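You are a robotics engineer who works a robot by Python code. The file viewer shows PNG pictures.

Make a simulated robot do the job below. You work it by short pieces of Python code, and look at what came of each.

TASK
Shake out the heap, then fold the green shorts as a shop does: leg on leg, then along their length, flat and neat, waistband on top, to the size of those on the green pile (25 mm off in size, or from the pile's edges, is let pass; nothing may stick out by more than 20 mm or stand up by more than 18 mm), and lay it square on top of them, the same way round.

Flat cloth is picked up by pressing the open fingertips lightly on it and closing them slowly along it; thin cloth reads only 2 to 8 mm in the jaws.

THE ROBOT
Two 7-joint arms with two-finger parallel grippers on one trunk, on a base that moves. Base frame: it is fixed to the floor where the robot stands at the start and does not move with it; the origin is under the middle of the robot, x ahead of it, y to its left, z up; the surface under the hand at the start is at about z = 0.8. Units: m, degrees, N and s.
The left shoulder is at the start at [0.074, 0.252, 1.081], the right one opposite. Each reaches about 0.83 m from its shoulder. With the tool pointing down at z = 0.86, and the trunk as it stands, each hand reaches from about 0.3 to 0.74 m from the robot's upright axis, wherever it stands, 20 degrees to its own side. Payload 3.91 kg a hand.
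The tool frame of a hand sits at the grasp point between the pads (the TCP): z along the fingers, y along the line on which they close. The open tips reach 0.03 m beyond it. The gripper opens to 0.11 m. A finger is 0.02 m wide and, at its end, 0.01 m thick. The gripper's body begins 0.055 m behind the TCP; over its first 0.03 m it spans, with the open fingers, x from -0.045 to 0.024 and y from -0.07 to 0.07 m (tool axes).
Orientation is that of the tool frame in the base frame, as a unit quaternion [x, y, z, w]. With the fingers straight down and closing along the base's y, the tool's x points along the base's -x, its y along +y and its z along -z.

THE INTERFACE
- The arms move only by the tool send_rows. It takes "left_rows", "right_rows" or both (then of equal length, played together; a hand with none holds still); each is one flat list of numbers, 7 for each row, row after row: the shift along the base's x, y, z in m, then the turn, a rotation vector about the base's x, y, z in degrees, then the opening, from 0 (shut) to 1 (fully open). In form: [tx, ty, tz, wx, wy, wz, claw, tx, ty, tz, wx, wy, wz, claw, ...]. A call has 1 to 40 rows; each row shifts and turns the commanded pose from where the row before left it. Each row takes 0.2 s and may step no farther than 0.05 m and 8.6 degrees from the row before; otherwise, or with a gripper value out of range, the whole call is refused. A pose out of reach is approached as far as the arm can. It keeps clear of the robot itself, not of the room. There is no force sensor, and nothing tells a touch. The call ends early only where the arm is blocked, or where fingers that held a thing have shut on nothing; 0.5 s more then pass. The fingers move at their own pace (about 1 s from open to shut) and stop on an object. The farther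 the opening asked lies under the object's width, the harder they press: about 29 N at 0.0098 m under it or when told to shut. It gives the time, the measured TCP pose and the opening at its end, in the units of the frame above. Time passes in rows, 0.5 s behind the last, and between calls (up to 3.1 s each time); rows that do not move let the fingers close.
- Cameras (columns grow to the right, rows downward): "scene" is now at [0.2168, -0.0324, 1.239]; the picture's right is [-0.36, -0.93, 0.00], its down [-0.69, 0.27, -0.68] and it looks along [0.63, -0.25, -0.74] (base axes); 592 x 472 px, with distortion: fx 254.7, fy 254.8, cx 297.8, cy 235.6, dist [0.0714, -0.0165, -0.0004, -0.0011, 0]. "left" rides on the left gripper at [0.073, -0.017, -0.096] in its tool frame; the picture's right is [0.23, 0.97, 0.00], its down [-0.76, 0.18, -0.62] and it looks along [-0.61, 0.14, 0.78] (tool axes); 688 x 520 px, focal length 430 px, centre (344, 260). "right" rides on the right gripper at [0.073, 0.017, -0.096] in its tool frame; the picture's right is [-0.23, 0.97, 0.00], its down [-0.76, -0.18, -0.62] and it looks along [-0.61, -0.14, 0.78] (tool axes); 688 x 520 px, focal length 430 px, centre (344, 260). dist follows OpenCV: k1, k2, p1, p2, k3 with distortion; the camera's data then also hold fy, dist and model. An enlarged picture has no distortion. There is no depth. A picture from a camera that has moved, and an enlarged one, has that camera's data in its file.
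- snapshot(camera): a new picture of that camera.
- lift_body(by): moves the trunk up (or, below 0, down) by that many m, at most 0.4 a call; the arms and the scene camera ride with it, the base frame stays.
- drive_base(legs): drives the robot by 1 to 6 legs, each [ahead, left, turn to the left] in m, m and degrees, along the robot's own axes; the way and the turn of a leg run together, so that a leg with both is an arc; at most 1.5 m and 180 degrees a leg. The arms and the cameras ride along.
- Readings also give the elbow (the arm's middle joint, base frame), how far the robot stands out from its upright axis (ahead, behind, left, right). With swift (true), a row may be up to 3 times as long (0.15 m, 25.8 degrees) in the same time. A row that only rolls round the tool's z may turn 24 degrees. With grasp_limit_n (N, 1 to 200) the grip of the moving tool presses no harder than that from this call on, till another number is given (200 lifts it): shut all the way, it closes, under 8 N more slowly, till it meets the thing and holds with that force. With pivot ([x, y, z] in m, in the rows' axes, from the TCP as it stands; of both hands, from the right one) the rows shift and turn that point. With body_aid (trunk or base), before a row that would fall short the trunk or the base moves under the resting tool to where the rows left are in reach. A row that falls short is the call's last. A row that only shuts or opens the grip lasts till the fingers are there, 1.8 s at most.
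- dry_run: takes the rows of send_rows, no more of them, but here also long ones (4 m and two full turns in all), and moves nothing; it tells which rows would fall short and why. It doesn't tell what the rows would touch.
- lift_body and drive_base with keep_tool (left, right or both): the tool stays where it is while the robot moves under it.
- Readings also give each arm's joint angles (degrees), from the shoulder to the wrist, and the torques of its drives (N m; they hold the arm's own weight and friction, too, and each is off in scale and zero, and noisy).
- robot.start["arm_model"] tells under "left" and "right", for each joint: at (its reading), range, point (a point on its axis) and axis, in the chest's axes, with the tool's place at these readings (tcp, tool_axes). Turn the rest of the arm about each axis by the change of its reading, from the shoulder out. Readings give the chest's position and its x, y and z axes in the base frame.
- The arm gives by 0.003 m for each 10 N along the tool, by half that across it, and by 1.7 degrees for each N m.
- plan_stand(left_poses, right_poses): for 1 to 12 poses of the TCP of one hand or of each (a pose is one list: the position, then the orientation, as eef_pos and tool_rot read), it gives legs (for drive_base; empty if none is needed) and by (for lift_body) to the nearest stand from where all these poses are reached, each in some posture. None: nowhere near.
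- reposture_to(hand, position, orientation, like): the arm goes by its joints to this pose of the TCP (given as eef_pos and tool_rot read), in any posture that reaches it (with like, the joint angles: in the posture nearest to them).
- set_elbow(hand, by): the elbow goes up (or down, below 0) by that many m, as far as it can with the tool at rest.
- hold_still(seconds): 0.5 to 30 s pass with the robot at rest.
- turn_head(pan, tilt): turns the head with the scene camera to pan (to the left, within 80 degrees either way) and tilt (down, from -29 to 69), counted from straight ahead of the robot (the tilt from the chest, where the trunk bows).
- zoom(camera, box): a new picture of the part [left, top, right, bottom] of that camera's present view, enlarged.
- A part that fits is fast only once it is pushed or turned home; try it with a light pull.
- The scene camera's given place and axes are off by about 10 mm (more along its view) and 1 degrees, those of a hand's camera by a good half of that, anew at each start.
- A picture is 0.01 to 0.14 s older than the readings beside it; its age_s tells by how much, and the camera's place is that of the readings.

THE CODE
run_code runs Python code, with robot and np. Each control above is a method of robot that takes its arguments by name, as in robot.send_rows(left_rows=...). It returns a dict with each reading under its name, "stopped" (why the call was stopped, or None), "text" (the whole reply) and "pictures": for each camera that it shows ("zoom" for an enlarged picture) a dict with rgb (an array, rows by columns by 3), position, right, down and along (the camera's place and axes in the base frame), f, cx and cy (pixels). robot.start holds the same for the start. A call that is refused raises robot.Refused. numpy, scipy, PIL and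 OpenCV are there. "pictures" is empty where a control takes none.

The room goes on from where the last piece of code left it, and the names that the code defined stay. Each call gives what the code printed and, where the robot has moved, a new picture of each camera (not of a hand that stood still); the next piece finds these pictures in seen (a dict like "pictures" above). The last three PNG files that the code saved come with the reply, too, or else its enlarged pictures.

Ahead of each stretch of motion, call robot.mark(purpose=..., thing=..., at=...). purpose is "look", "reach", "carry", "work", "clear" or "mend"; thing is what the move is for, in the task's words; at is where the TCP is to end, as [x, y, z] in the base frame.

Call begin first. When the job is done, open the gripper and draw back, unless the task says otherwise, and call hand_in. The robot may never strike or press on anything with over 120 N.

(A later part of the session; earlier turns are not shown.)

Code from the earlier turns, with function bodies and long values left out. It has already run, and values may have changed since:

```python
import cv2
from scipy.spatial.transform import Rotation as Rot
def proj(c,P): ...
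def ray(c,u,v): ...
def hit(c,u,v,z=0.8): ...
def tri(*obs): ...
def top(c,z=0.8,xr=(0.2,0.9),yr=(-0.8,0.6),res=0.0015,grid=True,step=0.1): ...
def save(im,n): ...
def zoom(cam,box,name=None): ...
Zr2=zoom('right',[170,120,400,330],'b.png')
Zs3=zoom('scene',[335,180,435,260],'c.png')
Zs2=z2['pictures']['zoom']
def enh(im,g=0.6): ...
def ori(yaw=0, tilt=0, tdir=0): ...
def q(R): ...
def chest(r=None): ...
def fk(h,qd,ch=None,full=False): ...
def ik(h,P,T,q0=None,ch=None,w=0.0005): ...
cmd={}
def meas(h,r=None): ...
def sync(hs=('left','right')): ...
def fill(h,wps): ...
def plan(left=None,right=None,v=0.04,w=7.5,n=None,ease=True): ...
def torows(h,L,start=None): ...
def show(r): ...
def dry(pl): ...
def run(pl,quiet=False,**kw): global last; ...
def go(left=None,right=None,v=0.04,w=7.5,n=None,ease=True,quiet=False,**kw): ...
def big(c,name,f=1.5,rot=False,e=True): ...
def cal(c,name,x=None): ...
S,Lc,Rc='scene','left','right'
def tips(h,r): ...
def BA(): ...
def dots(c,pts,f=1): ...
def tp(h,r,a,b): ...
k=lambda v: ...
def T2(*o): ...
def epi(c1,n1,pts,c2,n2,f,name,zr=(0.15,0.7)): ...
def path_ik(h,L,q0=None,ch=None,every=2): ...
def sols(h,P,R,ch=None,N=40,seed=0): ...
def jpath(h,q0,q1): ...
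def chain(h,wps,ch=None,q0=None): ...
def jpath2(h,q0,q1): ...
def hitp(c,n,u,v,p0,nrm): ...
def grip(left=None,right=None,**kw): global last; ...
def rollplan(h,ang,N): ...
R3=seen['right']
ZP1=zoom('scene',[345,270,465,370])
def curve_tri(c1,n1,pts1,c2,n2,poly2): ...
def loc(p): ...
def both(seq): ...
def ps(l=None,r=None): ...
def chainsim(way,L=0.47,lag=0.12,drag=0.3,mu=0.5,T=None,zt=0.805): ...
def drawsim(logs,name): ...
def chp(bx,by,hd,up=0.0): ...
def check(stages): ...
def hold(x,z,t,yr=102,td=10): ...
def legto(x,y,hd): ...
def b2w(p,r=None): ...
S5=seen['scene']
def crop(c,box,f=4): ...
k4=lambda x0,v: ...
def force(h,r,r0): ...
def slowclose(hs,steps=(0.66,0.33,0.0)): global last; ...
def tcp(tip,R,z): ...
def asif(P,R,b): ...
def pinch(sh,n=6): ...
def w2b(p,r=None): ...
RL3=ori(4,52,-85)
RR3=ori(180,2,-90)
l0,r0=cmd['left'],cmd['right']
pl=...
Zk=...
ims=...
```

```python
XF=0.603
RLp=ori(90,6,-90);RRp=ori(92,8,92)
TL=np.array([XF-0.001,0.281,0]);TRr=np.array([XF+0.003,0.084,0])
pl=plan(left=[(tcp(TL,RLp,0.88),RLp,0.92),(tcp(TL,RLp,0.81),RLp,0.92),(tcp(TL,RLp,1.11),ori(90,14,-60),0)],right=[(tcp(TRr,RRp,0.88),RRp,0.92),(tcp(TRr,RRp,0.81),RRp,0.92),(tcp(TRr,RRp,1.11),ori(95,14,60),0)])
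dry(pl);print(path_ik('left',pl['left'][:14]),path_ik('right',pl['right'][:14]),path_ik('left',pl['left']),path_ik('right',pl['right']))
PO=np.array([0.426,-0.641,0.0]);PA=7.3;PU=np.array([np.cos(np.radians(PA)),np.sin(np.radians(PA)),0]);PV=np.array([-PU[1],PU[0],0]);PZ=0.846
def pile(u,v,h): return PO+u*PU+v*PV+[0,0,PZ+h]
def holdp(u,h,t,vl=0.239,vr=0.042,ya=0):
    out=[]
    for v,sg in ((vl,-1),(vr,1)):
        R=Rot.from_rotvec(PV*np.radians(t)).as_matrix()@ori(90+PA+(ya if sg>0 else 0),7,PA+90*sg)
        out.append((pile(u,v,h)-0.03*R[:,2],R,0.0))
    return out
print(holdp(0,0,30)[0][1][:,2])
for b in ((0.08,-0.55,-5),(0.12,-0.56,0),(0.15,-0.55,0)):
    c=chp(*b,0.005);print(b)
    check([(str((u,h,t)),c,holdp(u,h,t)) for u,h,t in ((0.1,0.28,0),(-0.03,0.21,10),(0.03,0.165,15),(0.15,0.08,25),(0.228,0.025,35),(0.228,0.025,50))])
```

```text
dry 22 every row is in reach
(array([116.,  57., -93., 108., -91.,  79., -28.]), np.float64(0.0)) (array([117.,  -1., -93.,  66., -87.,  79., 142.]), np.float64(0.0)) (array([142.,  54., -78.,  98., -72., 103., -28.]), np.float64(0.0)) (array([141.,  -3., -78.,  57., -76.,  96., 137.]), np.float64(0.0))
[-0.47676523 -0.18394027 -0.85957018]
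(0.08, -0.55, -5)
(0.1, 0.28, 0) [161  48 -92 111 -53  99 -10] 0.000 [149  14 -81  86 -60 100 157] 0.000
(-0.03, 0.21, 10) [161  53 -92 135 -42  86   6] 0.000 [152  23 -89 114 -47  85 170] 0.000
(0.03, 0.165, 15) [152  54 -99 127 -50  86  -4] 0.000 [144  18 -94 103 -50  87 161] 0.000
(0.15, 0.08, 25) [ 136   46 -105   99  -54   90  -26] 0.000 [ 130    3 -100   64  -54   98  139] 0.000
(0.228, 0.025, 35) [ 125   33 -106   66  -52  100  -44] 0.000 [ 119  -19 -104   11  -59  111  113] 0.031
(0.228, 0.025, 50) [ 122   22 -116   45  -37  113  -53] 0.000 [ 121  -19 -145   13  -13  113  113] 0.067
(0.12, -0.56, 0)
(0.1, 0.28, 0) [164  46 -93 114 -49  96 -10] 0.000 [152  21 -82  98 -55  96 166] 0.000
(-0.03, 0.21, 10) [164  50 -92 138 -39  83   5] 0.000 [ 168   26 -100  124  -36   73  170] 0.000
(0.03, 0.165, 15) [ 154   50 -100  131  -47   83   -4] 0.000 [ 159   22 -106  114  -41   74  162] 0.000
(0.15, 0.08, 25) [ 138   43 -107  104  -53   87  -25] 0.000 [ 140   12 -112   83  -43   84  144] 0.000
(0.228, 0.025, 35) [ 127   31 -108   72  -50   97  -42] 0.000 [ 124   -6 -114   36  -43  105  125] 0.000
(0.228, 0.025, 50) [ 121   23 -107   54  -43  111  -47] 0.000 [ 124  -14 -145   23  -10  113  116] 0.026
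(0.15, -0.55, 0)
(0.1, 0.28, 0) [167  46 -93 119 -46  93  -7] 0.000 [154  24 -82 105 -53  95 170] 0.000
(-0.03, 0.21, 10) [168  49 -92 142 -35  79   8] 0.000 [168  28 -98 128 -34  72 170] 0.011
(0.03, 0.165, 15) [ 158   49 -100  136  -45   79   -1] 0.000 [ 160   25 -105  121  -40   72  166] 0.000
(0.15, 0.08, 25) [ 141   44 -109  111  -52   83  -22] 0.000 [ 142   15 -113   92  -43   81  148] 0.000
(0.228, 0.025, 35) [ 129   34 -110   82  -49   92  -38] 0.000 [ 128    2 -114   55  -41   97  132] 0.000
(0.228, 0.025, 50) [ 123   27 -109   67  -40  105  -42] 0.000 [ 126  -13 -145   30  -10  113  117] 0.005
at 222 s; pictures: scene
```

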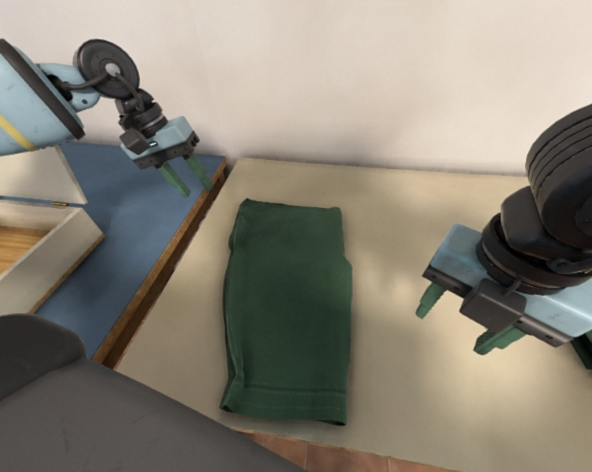

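```python
robot.mark(purpose='reach',thing='fold line of the green shorts',at=[XF,0.18,0.837])
pl=plan(left=[(tcp(TL,RLp,0.865),RLp,0.92),(tcp(TL,RLp,0.822),RLp,0.92)],right=[(tcp(TRr,RRp,0.875),RRp,0.92),(tcp(TRr,RRp,0.822),RRp,0.92)],v=[0.04,0.018],w=8)
if dry(pl):
    ref=run(pl)
    zz={'left':0.8075,'right':0.808};done={}
    for it in range(5):
        kw={h:[(tcp(TL if h=='left' else TRr,RLp if h=='left' else RRp,zz[h]),None,0.92)] for h in zz if h not in done}
        r=go(**kw,quiet=True,v=0.008)
        for h in kw:
            F=force(h,r,ref);ez=r[h+'_eef_pos'][2]-cmd[h][0][2]-(ref[h+'_eef_pos'][2]-pl[h][-1][0][2]);print(h,zz[h],r[h+'_eef_pos'],round(ez,4),F)
            if ez>0.0014: done[h]=1
            else: zz[h]-=0.0025
        if len(done)==2: break
```

```text
dry 15 every row is in reach
t 225.2 stopped None
left [0.6022 0.2839 0.851 ] err [ 0.0002 -0.0002 -0.0008] 0.1 gap 0.0998 q [117.6, 57.0, -94.0, 107.3, -90.7, 78.8, -27.6] tq [16.08, 2.08, 8.08, -0.69, -0.05, 0.07, -0.04]
right [0.6055 0.0812 0.852 ] err [-0.0006  0.0014  0.0003] 0.3 gap 0.1024 q [117.5, -1.4, -93.6, 65.1, -86.5, 79.2, 142.1] tq [29.43, 0.18, 6.33, 1.28, -0.16, -0.09, 0.15]
base [0.0509, 0.1146, -12.2] chest [0.109, 0.1057, 1.0963]
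left 0.8075 [0.6025, 0.284, 0.8372] 0.0007 [ 1.  -0.  -0.4]
right 0.808 [0.6055, 0.0808, 0.8398] 0.0018 [ 0.1 -0.8  3.6]
left 0.805 [0.6023, 0.2838, 0.8358] 0.0018 [0.6 0.4 2.6]
at 227 s; pictures: scene, right, left
```

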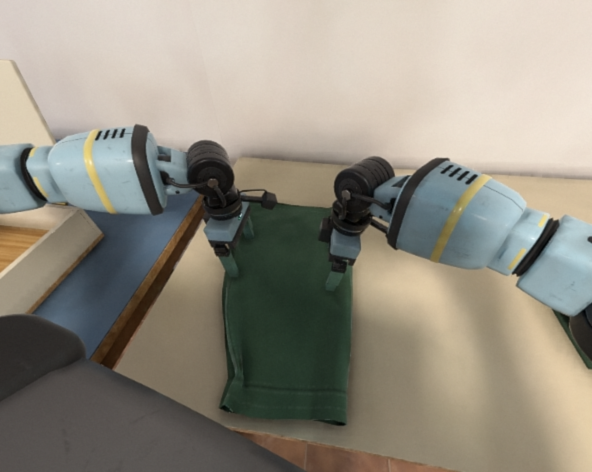

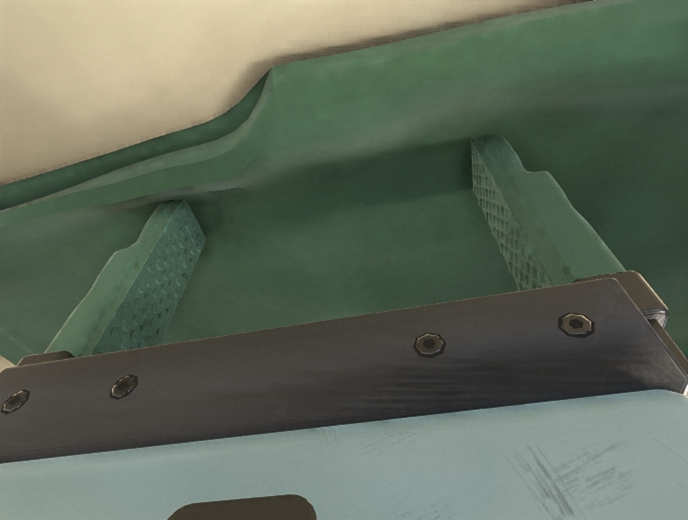

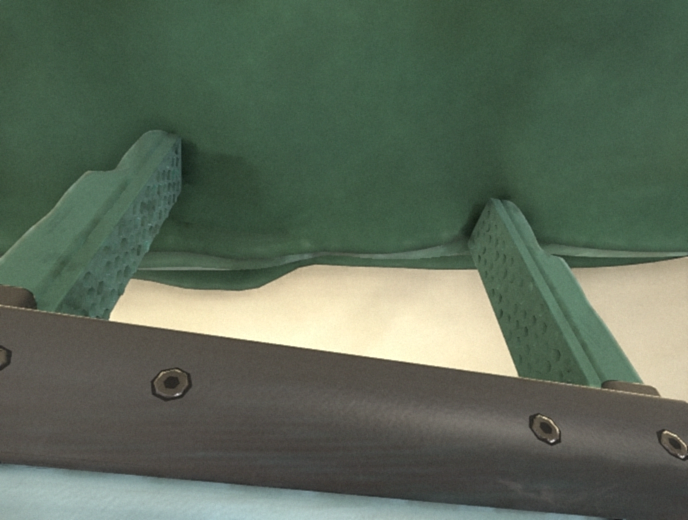

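```python
robot.mark(purpose='work',thing='green shorts (pinch up the fold along their length)',at=[XF,0.18,0.834])
def closeto(c1,n,dz=0.0,hs=('left','right')):
    pl={h:[(cmd[h][0]+[0,0,dz],cmd[h][1],cmd[h][2]+(c1-cmd[h][2])*(i+1)/n) for i in range(n)] for h in hs}
    if dz:
        for h in hs: pl[h]=[(cmd[h][0]+[0,0,dz],cmd[h][1],cmd[h][2])]+pl[h]
    return run(pl)
r=closeto(0.5,5,dz=-0.002)
print(force('left',r,ref),force('right',r,ref))
```

```text
t 228.9 stopped None
left [0.6027 0.2837 0.835 ] err [ 0.0007 -0.0004  0.0022] 0.4 gap 0.0547 q [118.1, 56.7, -97.1, 106.9, -91.4, 76.0, -27.7] tq [14.08, 1.91, 6.83, -0.29, -0.03, 0.31, 0.03]
right [0.6048 0.0814 0.8393] err [-0.0013  0.0016  0.0036] 0.3 gap 0.055 q [116.6, -1.5, -94.2, 65.0, -87.4, 78.2, 141.8] tq [24.68, 0.98, 4.92, 0.38, -0.36, 0.13, 0.12]
base [0.0509, 0.1146, -12.2] chest [0.1086, 0.1057, 1.0949]
[ 1.  -0.3  3.5] [-0.5  0.4  7.3]
at 229 s; pictures: scene, right, left
```

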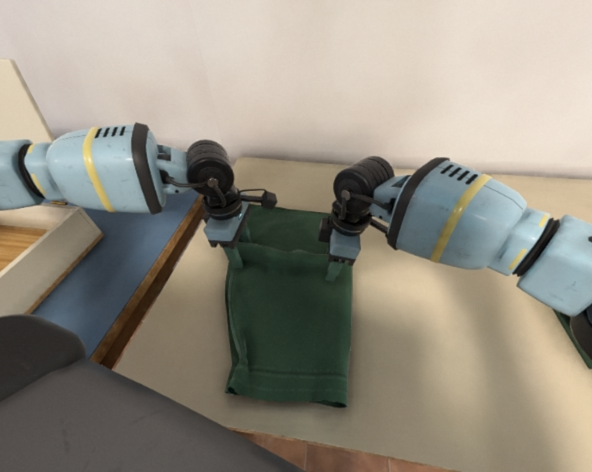

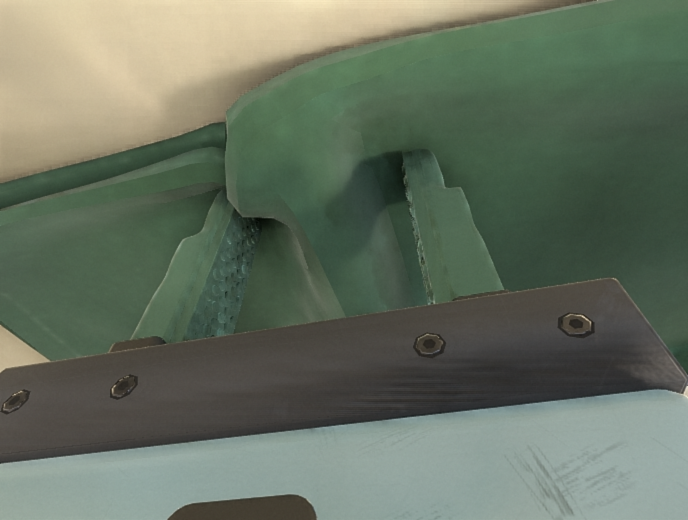

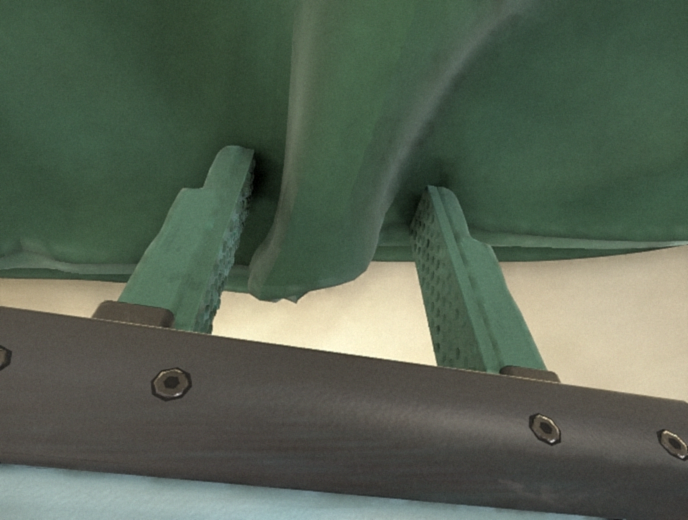

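```python
r=closeto(0.0,6)
r=grip(left=0,right=0) if max(r['left_finger_gap'],r['right_finger_gap'])>0.02 else r
print(force('left',r,ref),force('right',r,ref))
Zk=zoom('scene',[195,190,385,420]);big(Zk,'a.png',1.6)
```

```text
t 232.0 stopped None
left [0.6027 0.2839 0.8362] err [ 0.0007 -0.0002  0.0034] 0.4 gap 0.0119 q [118.1, 56.7, -96.9, 107.0, -91.6, 76.1, -27.6] tq [12.42, 2.0, 5.18, 0.13, 0.12, 0.62, 0.03]
right [0.605  0.0816 0.8402] err [-0.0011  0.0018  0.0045] 0.3 gap 0.0083 q [116.5, -1.4, -94.1, 65.1, -87.3, 78.1, 141.5] tq [23.98, 0.83, 4.36, 0.25, -0.42, 0.18, 0.15]
base [0.0509, 0.1146, -12.2] chest [0.1085, 0.1057, 1.095]
[ 2.6 -0.9  6.8] [-0.6  0.4  9. ]
at 232 s; pictures: scene, right, left, a.png
```

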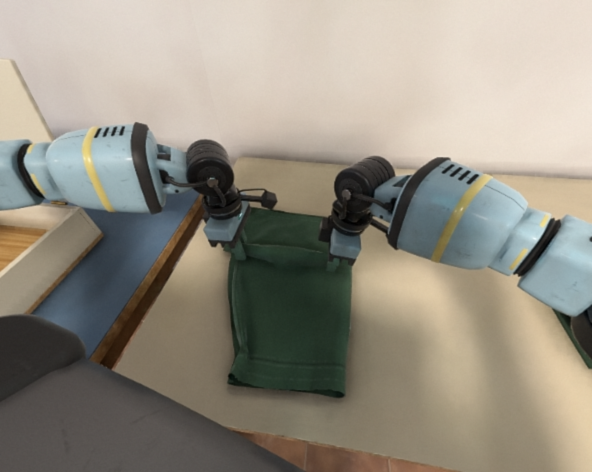

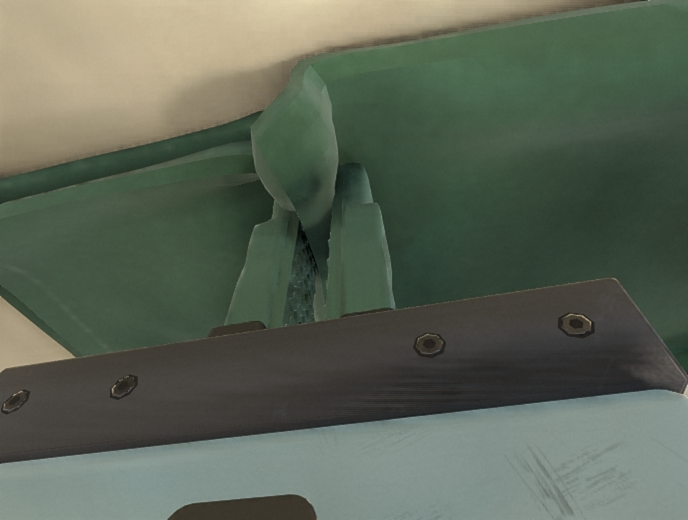

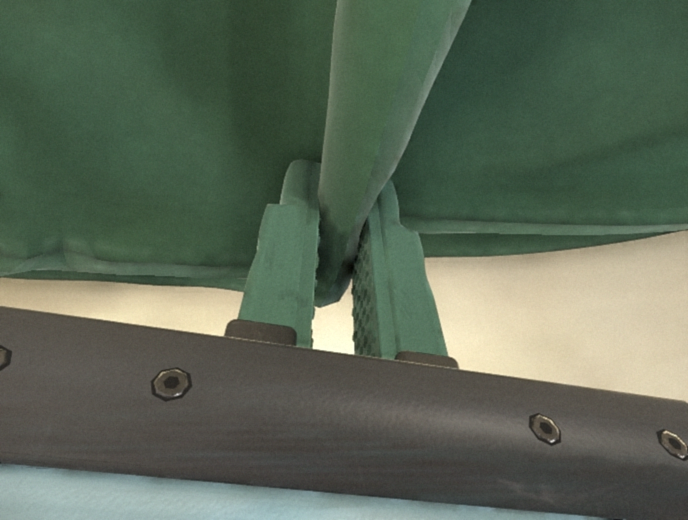

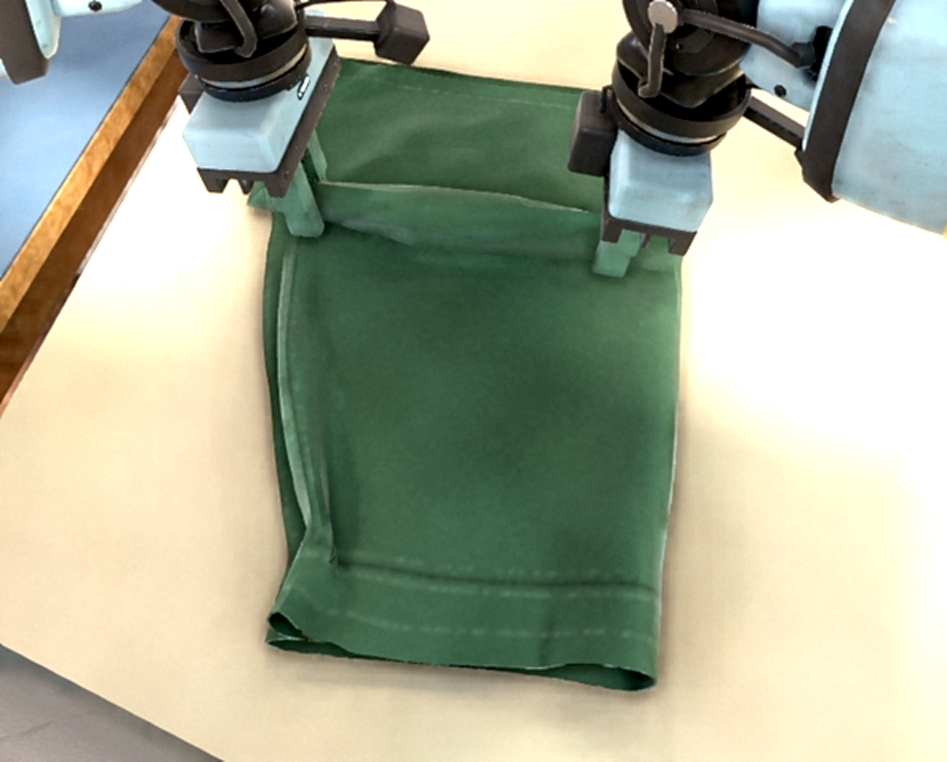

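```python
robot.mark(purpose='work',thing='green shorts (fold along their length)',at=[XF,0.18,1.11])
l0,r0=cmd['left'],cmd['right']
pl=plan(left=[(l0[0]+[0,0,0.05],None,0),(l0[0]+[-0.015,0,0.16],None,0),(l0[0]+[-0.035,0,0.275],None,0)],right=[(r0[0]+[0,0,0.05],None,0),(r0[0]+[-0.015,0,0.16],None,0),(r0[0]+[-0.035,0,0.275],None,0)],v=[0.016,0.022,0.024])
if dry(pl):
    run(pl)
    Zk=zoom('scene',[130,120,430,400]);big(Zk,'a.png',1.6)
```

```text
dry 15 every row is in reach
t 235.5 stopped None
left [0.5678 0.2836 1.1071] err [ 0.0008 -0.0005 -0.0007] 0.4 gap 0.008 q [143.3, 53.7, -82.3, 103.5, -67.5, 106.2, -22.3] tq [16.16, -1.66, 7.53, -2.08, -0.07, 0.33, 0.0]
right [0.5712 0.081  1.1106] err [ 0.0001  0.0012 -0.0001] 0.3 gap 0.0079 q [140.0, -1.8, -79.2, 62.6, -71.8, 100.9, 145.4] tq [27.73, 3.74, 6.04, -1.56, -0.19, -0.02, 0.15]
base [0.0509, 0.1146, -12.2] chest [0.1097, 0.1059, 1.0961]
at 236 s; pictures: scene, right, left, a.png
```

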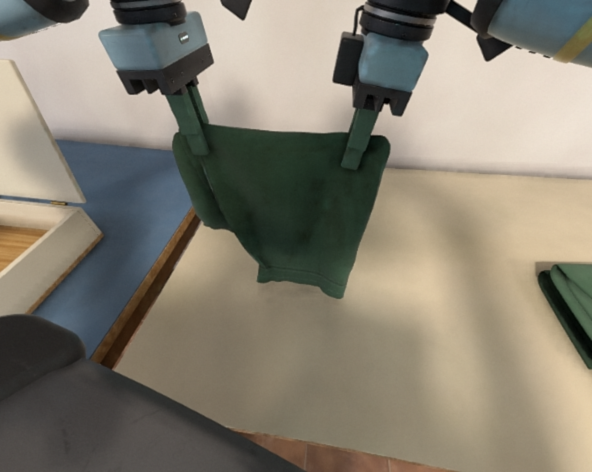

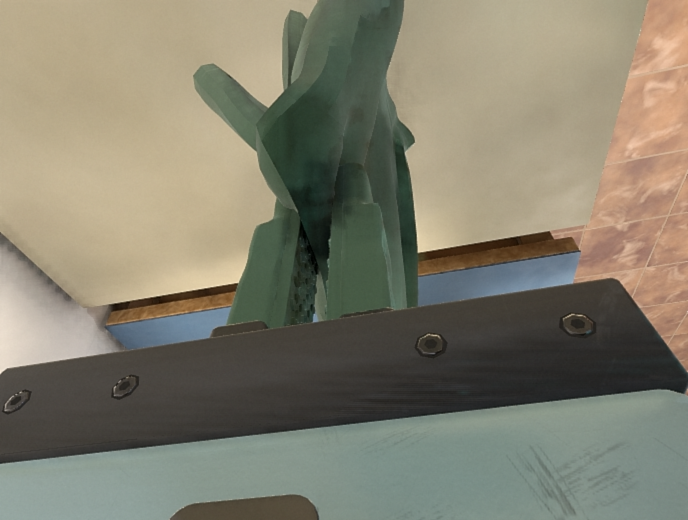

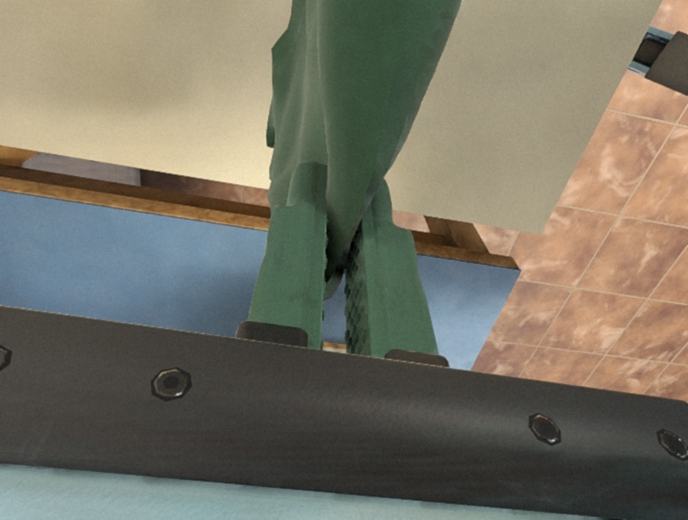

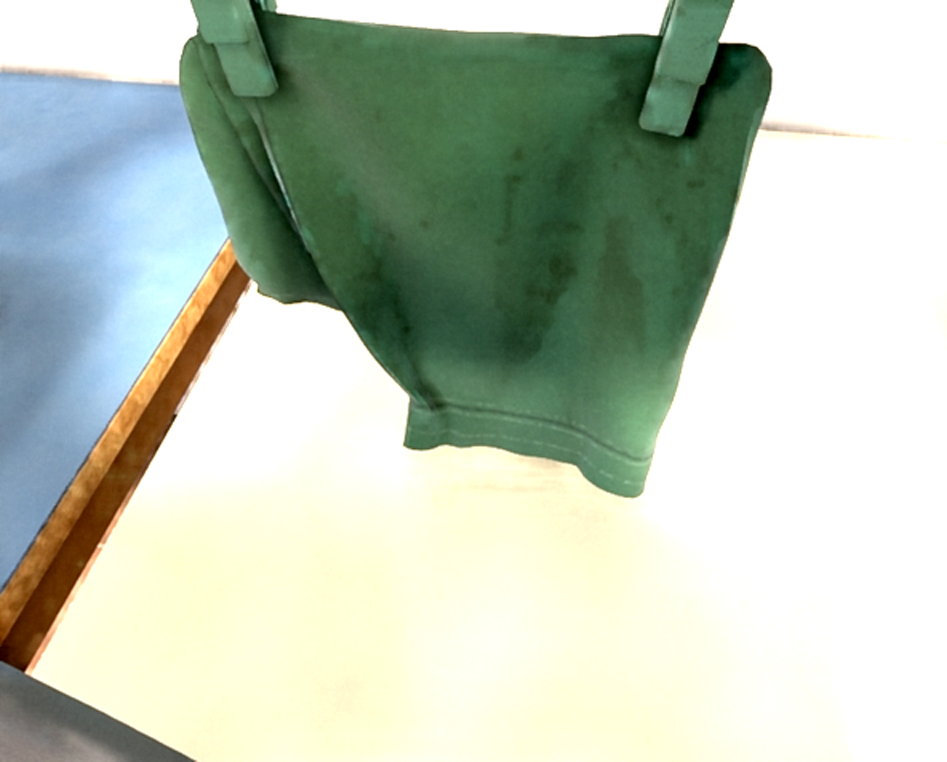

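```python
for nm,(u,v) in {'ridge R':(690,40),'ridge mid':(500,33),'ridge L':(270,14),'tip R':(663,134),'tip L':(255,95),'right end':(772,75),'left end':(181,65),'waist R':(642,495),'waist L':(404,447),'waist mid':(520,455),'hem L':(260,293)}.items():
    print(nm,[hitp(Zk,S,u/1.6,v/1.6,[x,0,0],[1,0,0]) for x in (0.555,0.57)])
for h in ('left','right'):
    P,R=meas(h);print(h,'tip',P+0.03*R[:,2])
Zr=zoom('right',[160,0,460,240]);big(Zr,'a.png',1.5)
Zl=zoom('scene',[160,110,270,250]);big(Zl,'b.png',1.6)
```

```text
ridge R [array([0.555 , 0.0809, 1.1228]), array([0.57  , 0.0797, 1.1158])]
ridge mid [array([0.555 , 0.1595, 1.1194]), array([0.57  , 0.1624, 1.1122])]
ridge L [array([0.555 , 0.262 , 1.1196]), array([0.57  , 0.2703, 1.1125])]
tip R [array([0.555 , 0.0851, 1.0785]), array([0.57  , 0.0841, 1.0692])]
tip L [array([0.555 , 0.2806, 1.0789]), array([0.57  , 0.2898, 1.0697])]
right end [array([0.555 , 0.0453, 1.1108]), array([0.57  , 0.0422, 1.1032])]
left end [array([0.555 , 0.3143, 1.0913]), array([0.57  , 0.3253, 1.0827])]
waist R [array([0.555 , 0.0535, 0.7606]), array([0.57  , 0.0509, 0.7347])]
waist L [array([0.555 , 0.242 , 0.7793]), array([0.57  , 0.2492, 0.7543])]
waist mid [array([0.555 , 0.1496, 0.7923]), array([0.57  , 0.152 , 0.7681])]
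hem L [array([0.555 , 0.3175, 0.9376]), array([0.57  , 0.3287, 0.9209])]
left tip [0.5678042  0.28063279 1.0772471 ]
right tip [0.57091562 0.08527104 1.08090695]
at 238 s; pictures: a.png, b.png
```

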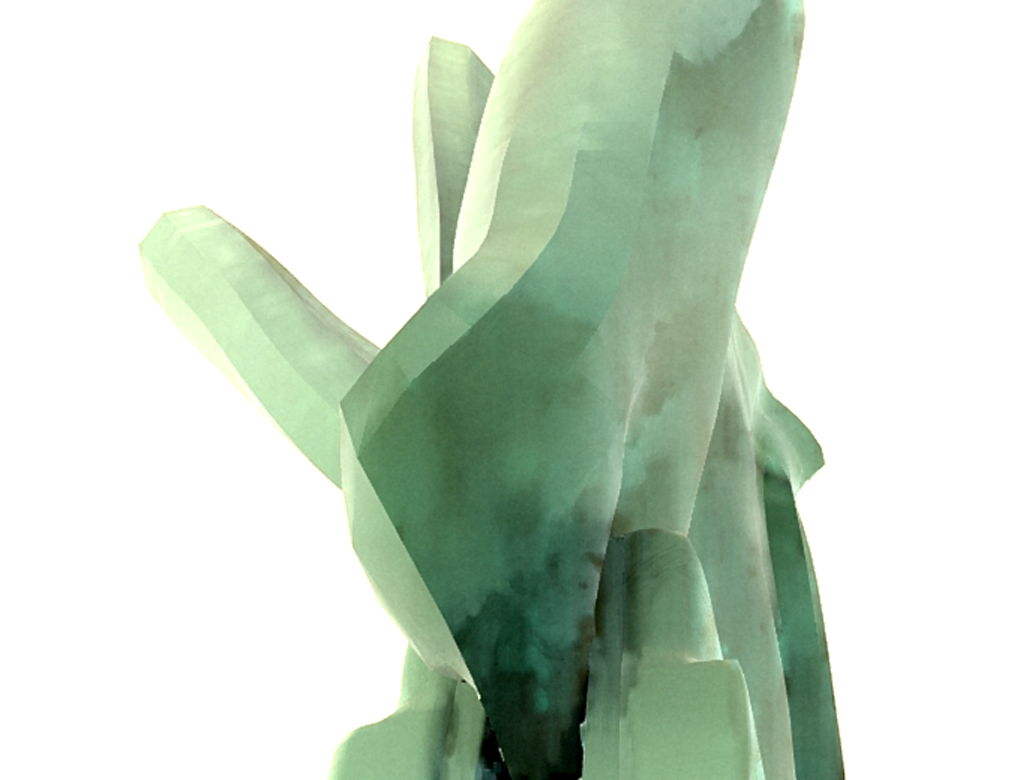

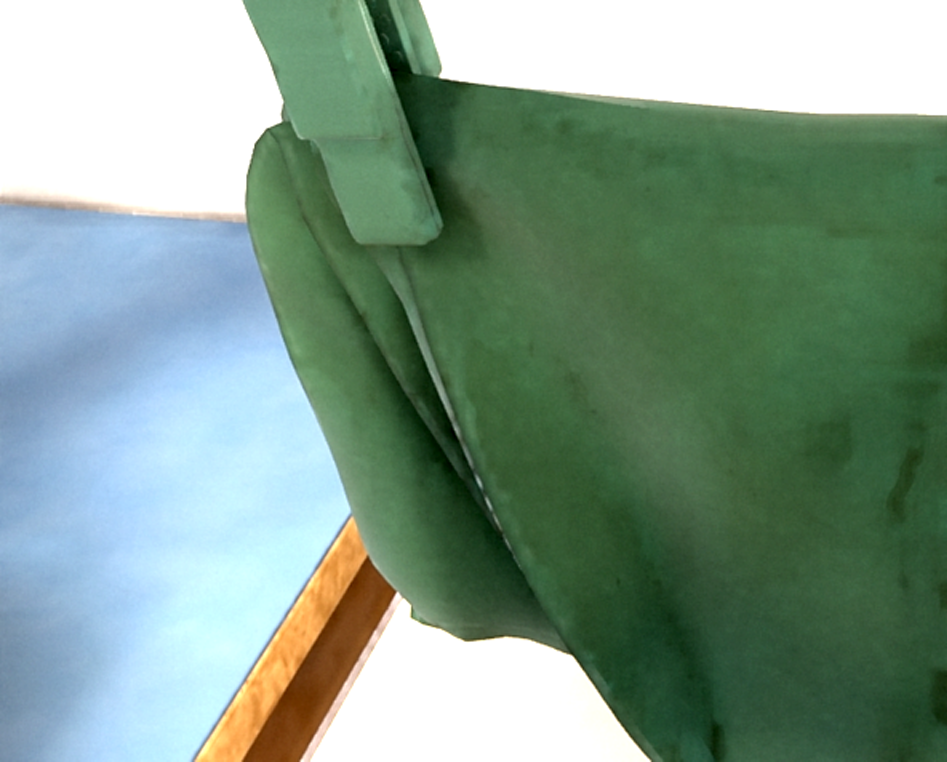

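```python
def holdp(u,h,t,vl=0.2375,vr=0.042,du=0.0):
    out=[]
    for v,sg in ((vl,-1),(vr,1)):
        R=Rot.from_rotvec(PV*np.radians(t)).as_matrix()@ori(90+PA+(2 if sg>0 else 0),7,PA+90*sg)
        out.append((pile(u+du*sg,v,h)-0.03*R[:,2],R,0.0))
    return out
B1=np.r_[pile(-0.45,0.14,0)[:2],PA];B2=np.r_[pile(-0.31,0.14,0)[:2],PA];print(B1,B2)
def em(W,b): return [asif(P,R,b)+(c,) for P,R,c in W]
seq=[em(holdp(-0.03,0.285,4),B1),em(holdp(-0.055,0.21,8),B1),em(holdp(-0.052,0.128,12),B1),em(holdp(0.13,0.095,20),B2),em(holdp(0.232,0.025,32),B2)]
pl=plan(left=[w[0] for w in seq],right=[w[1] for w in seq],v=0.03,w=5)
ok=dry(pl);print(path_ik('left',pl['left']),path_ik('right',pl['right']))
if ok:
    robot.mark(purpose='carry',thing='folded green shorts',at=[float(a) for a in pile(0.232,0.14,0.05)])
    go(left=[seq[0][0]],right=[seq[0][1]],v=0.03,w=5)
    last=robot.drive_base(legs=[legto(*B1)]);sync();show(last)
    last=robot.turn_head(pan=0,tilt=52)
```

```text
[-0.03814154 -0.55931385  7.3       ] [ 0.10072368 -0.54152481  7.3       ]
dry 20 every row is in reach
(array([119.,  13., -93.,  54., -62., 105., -44.]), np.float64(0.0)) (array([119.,  15., -92.,  55., -63., 106., 134.]), np.float64(0.0))
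t 240.1 stopped None
left [0.486  0.1246 1.1597] err [ 0.0012  0.0003 -0.001 ] 0.3 gap 0.008 q [148.3, 29.7, -78.6, 98.4, -55.5, 103.7, -11.5] tq [17.0, 1.74, 8.05, -2.93, 0.05, 0.2, -0.12]
right [ 0.4415 -0.073   1.1607] err [-0.0005  0.001  -0.    ] 0.1 gap 0.0078 q [151.2, 31.2, -82.1, 99.0, -53.4, 101.9, 164.4] tq [23.42, -0.39, 6.09, -4.28, -0.08, 0.2, 0.2]
base [0.0509, 0.1146, -12.2] chest [0.1097, 0.1061, 1.0956]
t 246.9 stopped None
left [ 0.3689 -0.414   1.1597] err [0. 0. 0.] 0.0 gap 0.0079 q [148.2, 29.6, -78.5, 98.4, -55.5, 103.8, -11.9] tq [17.31, 1.35, 7.16, -2.43, 0.08, 0.36, 0.0]
right [ 0.3918 -0.6148  1.1608] err [0. 0. 0.] 0.0 gap 0.0077 q [151.2, 31.1, -82.2, 98.9, -53.4, 101.9, 164.5] tq [22.97, 0.03, 6.28, -3.63, -0.12, 0.05, 0.12]
base [-0.0353, -0.5613, 6.7] chest [0.0196, -0.5543, 1.0955]
at 248 s; pictures: scene, right, left
```

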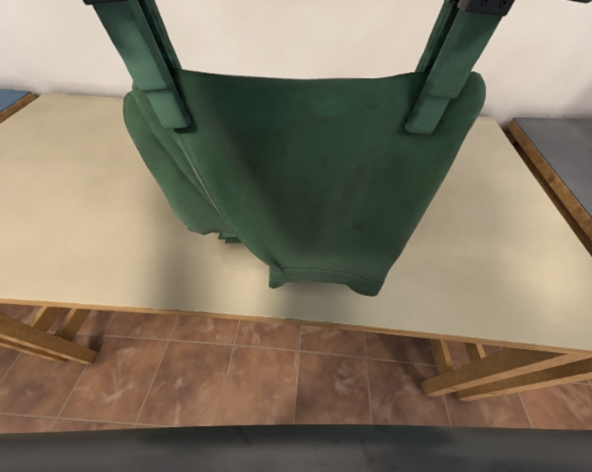

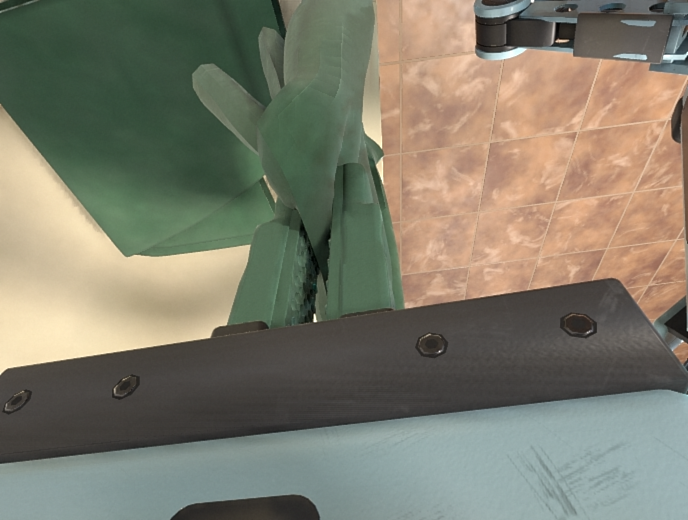

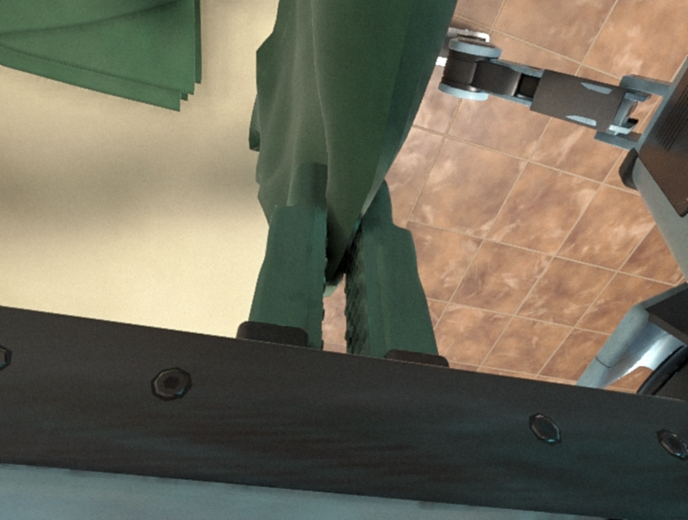

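```python
R9=seen['right'];L9=seen['left']
def uv(p): d=np.array(p)-PO;return np.round([d@PU,d@PV,p[2]],4)
def outline(im,z,xr,yr,res):
    pts=[pile(0,0,0),pile(0,0.192,0),pile(0.067,0.289,0),pile(0.08,0.305,0),pile(0.268,0.273,0),pile(0.268,0,0)]
    P=np.array([[(yr[1]-p[1])/res,(xr[1]-p[0])/res] for p in pts]).astype(np.int32)
    for p in P: cv2.circle(im,tuple(int(a) for a in p),3,(255,0,0),-1)
    return im
xr=(0.36,0.74);yr=(-0.69,-0.28)
save(np.hstack([outline(top(cal(c,n),z=0.846,xr=xr,yr=yr,res=0.0008,step=0.05),0.846,xr,yr,0.0008) for c,n in ((R9,Rc),(L9,Lc))]),'a.png')
print('far-left',T2((Rc,R9,127,256),(S,Zs3,66,50),(Rc,Zr2,514,482)))
print('hem low',T2((Lc,L9,179,110),(S,Zs3,255,417),(Rc,Zr2,450,107)), uv(hit(cal(L9,Lc),179,110,0.81)),uv(hit(cal(L9,Lc),179,110,0.839)))
```

```text
far-left (array([ 0.6588, -0.338 ,  0.8415]), array([0.0007, 0.0017, 0.0021]))
hem low (array([ 0.4772, -0.3265,  0.8038]), array([0.0014, 0.0011, 0.0018])) [0.0886 0.3025 0.81  ] [0.0824 0.2942 0.839 ]
at 248 s; pictures: a.png
```

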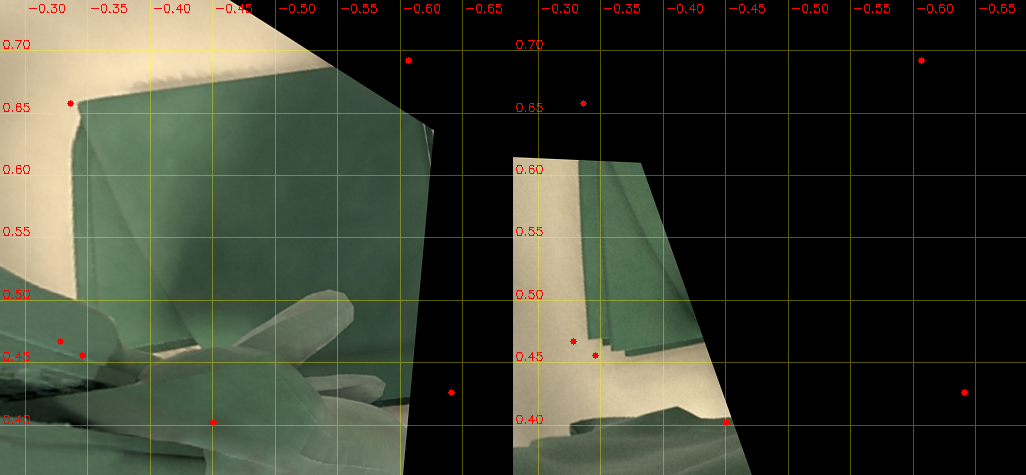

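```python
PO=np.array([0.427,-0.643,0.0]);PZ=0.844
robot.mark(purpose='carry',thing='folded green shorts',at=[float(a) for a in pile(0.232,0.14,0.05)])
W=[holdp(-0.058,0.21,8),holdp(-0.052,0.132,12)]
pl=plan(left=[w[0] for w in W],right=[w[1] for w in W],v=0.026,w=4)
if dry(pl):
    run(pl)
    sv=robot.snapshot(camera='right')['pictures']['right'];save(sv['rgb'],'a.png')
    last=robot.drive_base(legs=[[0.13,0,0]]);sync();show(last)
    for h in ('left','right'):
        P,R=meas(h);print(h,uv(P+0.03*R[:,2]))
```

```text
dry 8 every row is in reach
t 251.1 stopped None
left [ 0.3503 -0.4089  1.0066] err [-0.0006  0.0007  0.0015] 0.3 gap 0.0079 q [133.1, 35.6, -85.6, 113.6, -63.4, 91.7, -8.8] tq [18.03, 1.76, 7.95, -2.23, 0.14, 0.62, 0.05]
right [ 0.3769 -0.6101  1.0052] err [0.0002 0.0007 0.0001] 0.4 gap 0.0076 q [136.2, 34.5, -89.6, 112.6, -61.8, 88.9, 167.5] tq [23.69, -0.21, 6.9, -1.91, -0.03, 0.26, 0.13]
base [-0.0353, -0.5614, 6.7] chest [0.0196, -0.5542, 1.0956]
t 253.2 stopped None
left [ 0.4788 -0.3932  1.0057] err [0. 0. 0.] 0.0 gap 0.0079 q [133.1, 35.5, -85.6, 113.6, -63.4, 91.7, -8.8] tq [18.17, 1.72, 7.79, -2.28, 0.17, 0.63, 0.07]
right [ 0.5049 -0.5946  1.005 ] err [0. 0. 0.] 0.0 gap 0.0076 q [136.2, 34.5, -89.6, 112.6, -61.8, 89.0, 167.1] tq [23.16, 0.29, 6.97, -2.05, 0.05, 0.36, 0.11]
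base [0.0886, -0.5469, 7.0] chest [0.1483, -0.5387, 1.0958]
left [0.077  0.2376 0.9765]
right [0.0772 0.0417 0.9759]
at 253 s; pictures: scene, right, left, a.png
```

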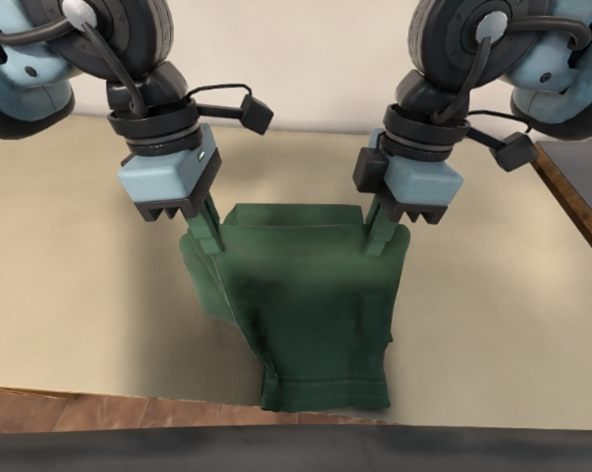

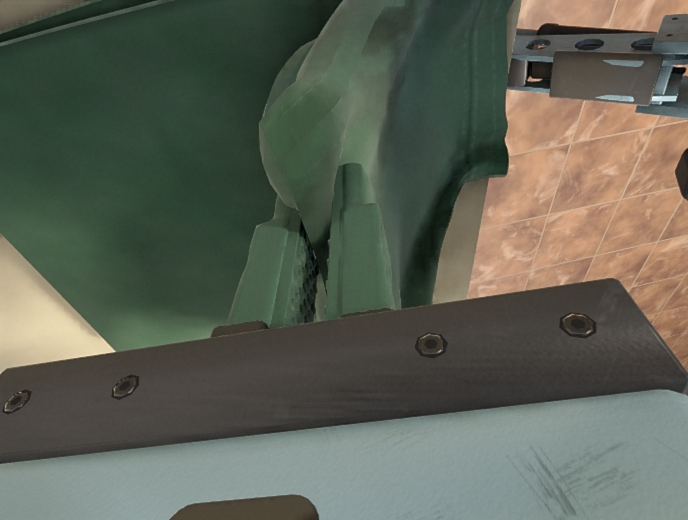

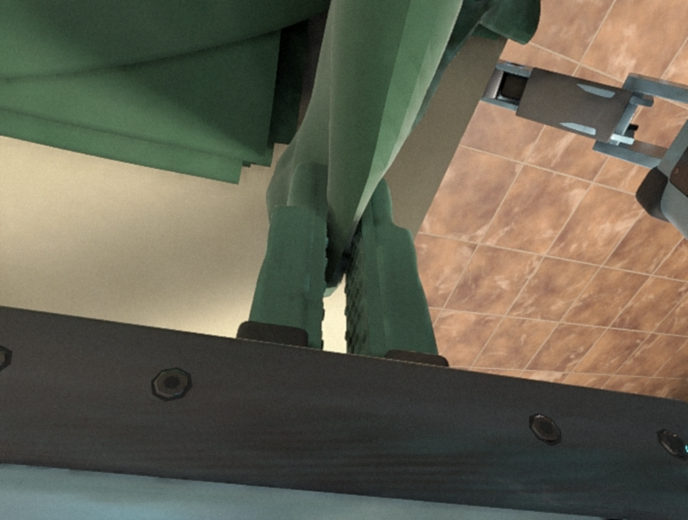

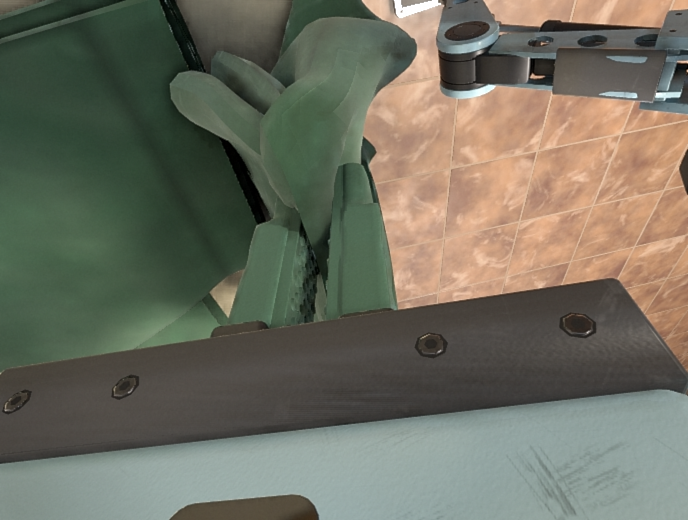

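```python
Zr=zoom('right',[220,0,540,240]);big(Zr,'a.png',1.5)
Zl=zoom('left',[180,0,560,290]);big(Zl,'b.png',1.5)
Zs=zoom('scene',[170,190,420,430]);big(Zs,'c.png',1.6)
```

```text
at 254 s; pictures: a.png, b.png, c.png
```

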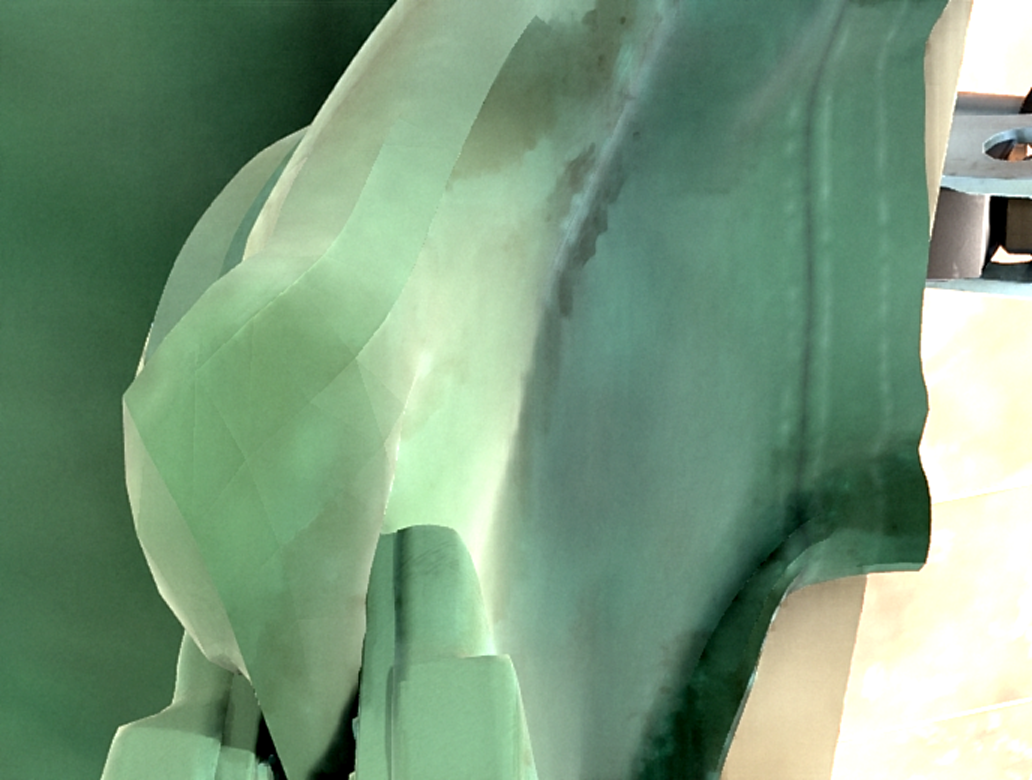

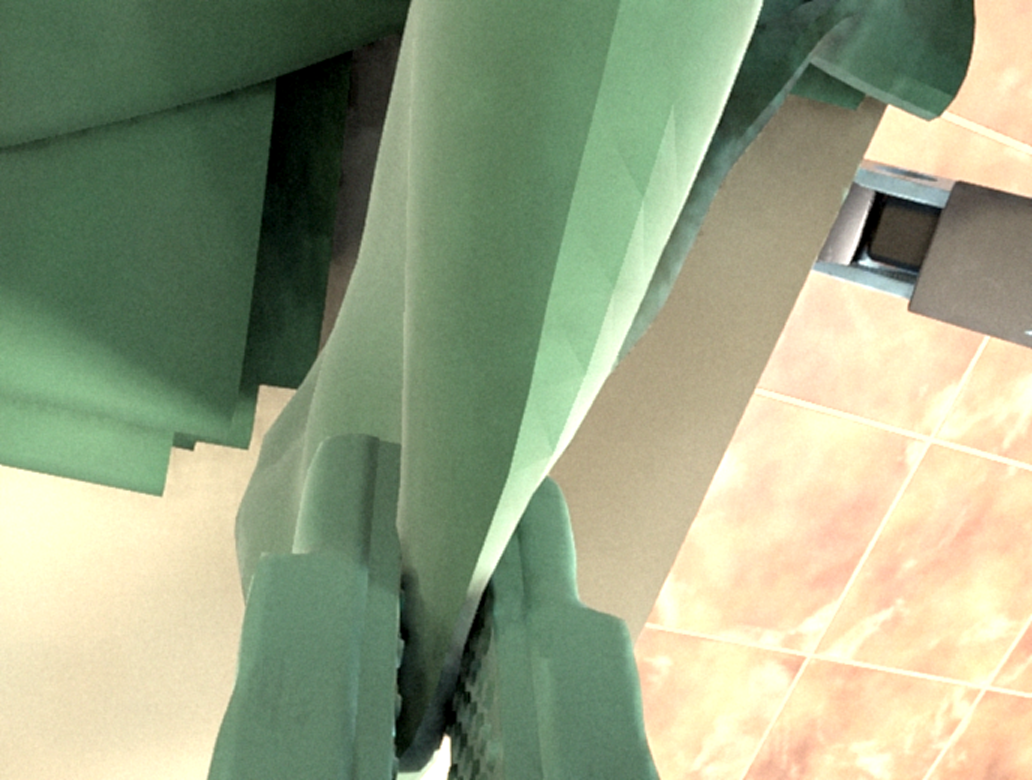

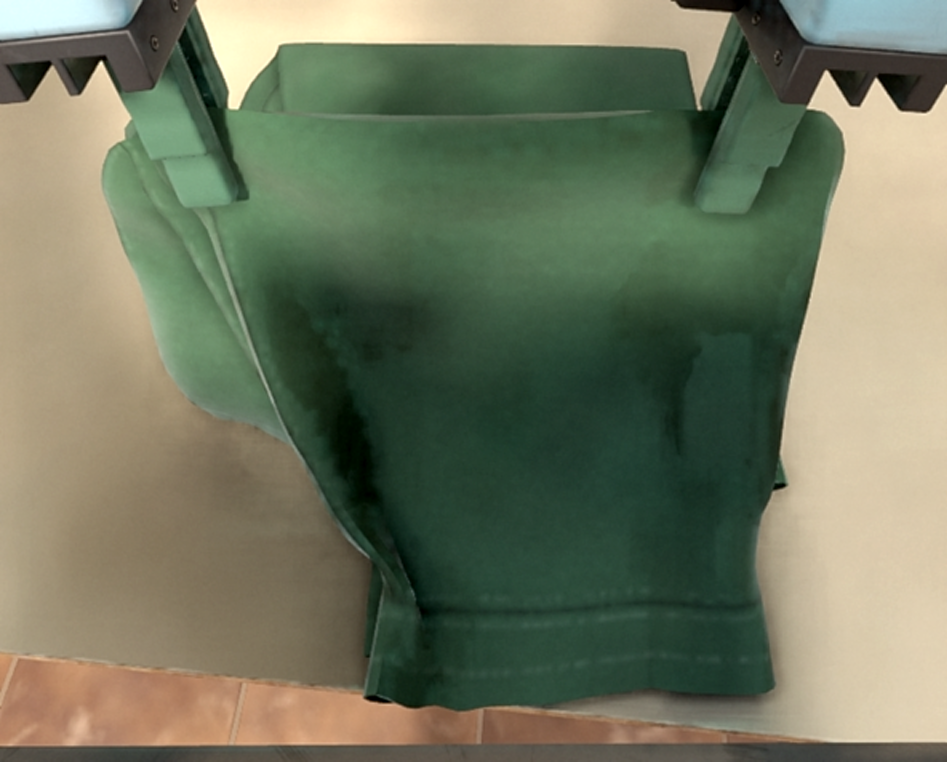

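```python
W=[holdp(0.128,0.105,18),holdp(0.185,0.062,25),holdp(0.22,0.034,30)]
pl=plan(left=[w[0] for w in W],right=[w[1] for w in W],v=0.018,w=3)
if dry(pl):
    run(pl)
    Zs=zoom('scene',[185,180,415,380]);big(Zs,'a.png',1.7)
    save(outline(top(cal(Zs,S),z=0.856,xr=xr,yr=yr,res=0.0005,step=0.05),0.856,xr,yr,0.0005),'b.png')
```

```text
dry 12 every row is in reach
t 256.3 stopped None
left [ 0.6284 -0.374   0.9039] err [-0.0009 -0.      0.0001] 0.3 gap 0.0079 q [119.2, 16.1, -90.6, 58.6, -64.3, 104.8, -42.2] tq [24.77, 2.18, 6.8, -0.36, 0.18, 0.95, -0.03]
right [ 0.6542 -0.5749  0.904 ] err [-0.0009  0.0002  0.0002] 0.5 gap 0.0075 q [121.5, 14.6, -95.1, 57.7, -61.2, 102.7, 134.3] tq [30.95, 1.55, 5.77, -0.15, -0.13, 0.35, 0.16]
base [0.089, -0.5468, 7.0] chest [0.1478, -0.5387, 1.0958]
at 257 s; pictures: scene, right, left, a.png, b.png
```

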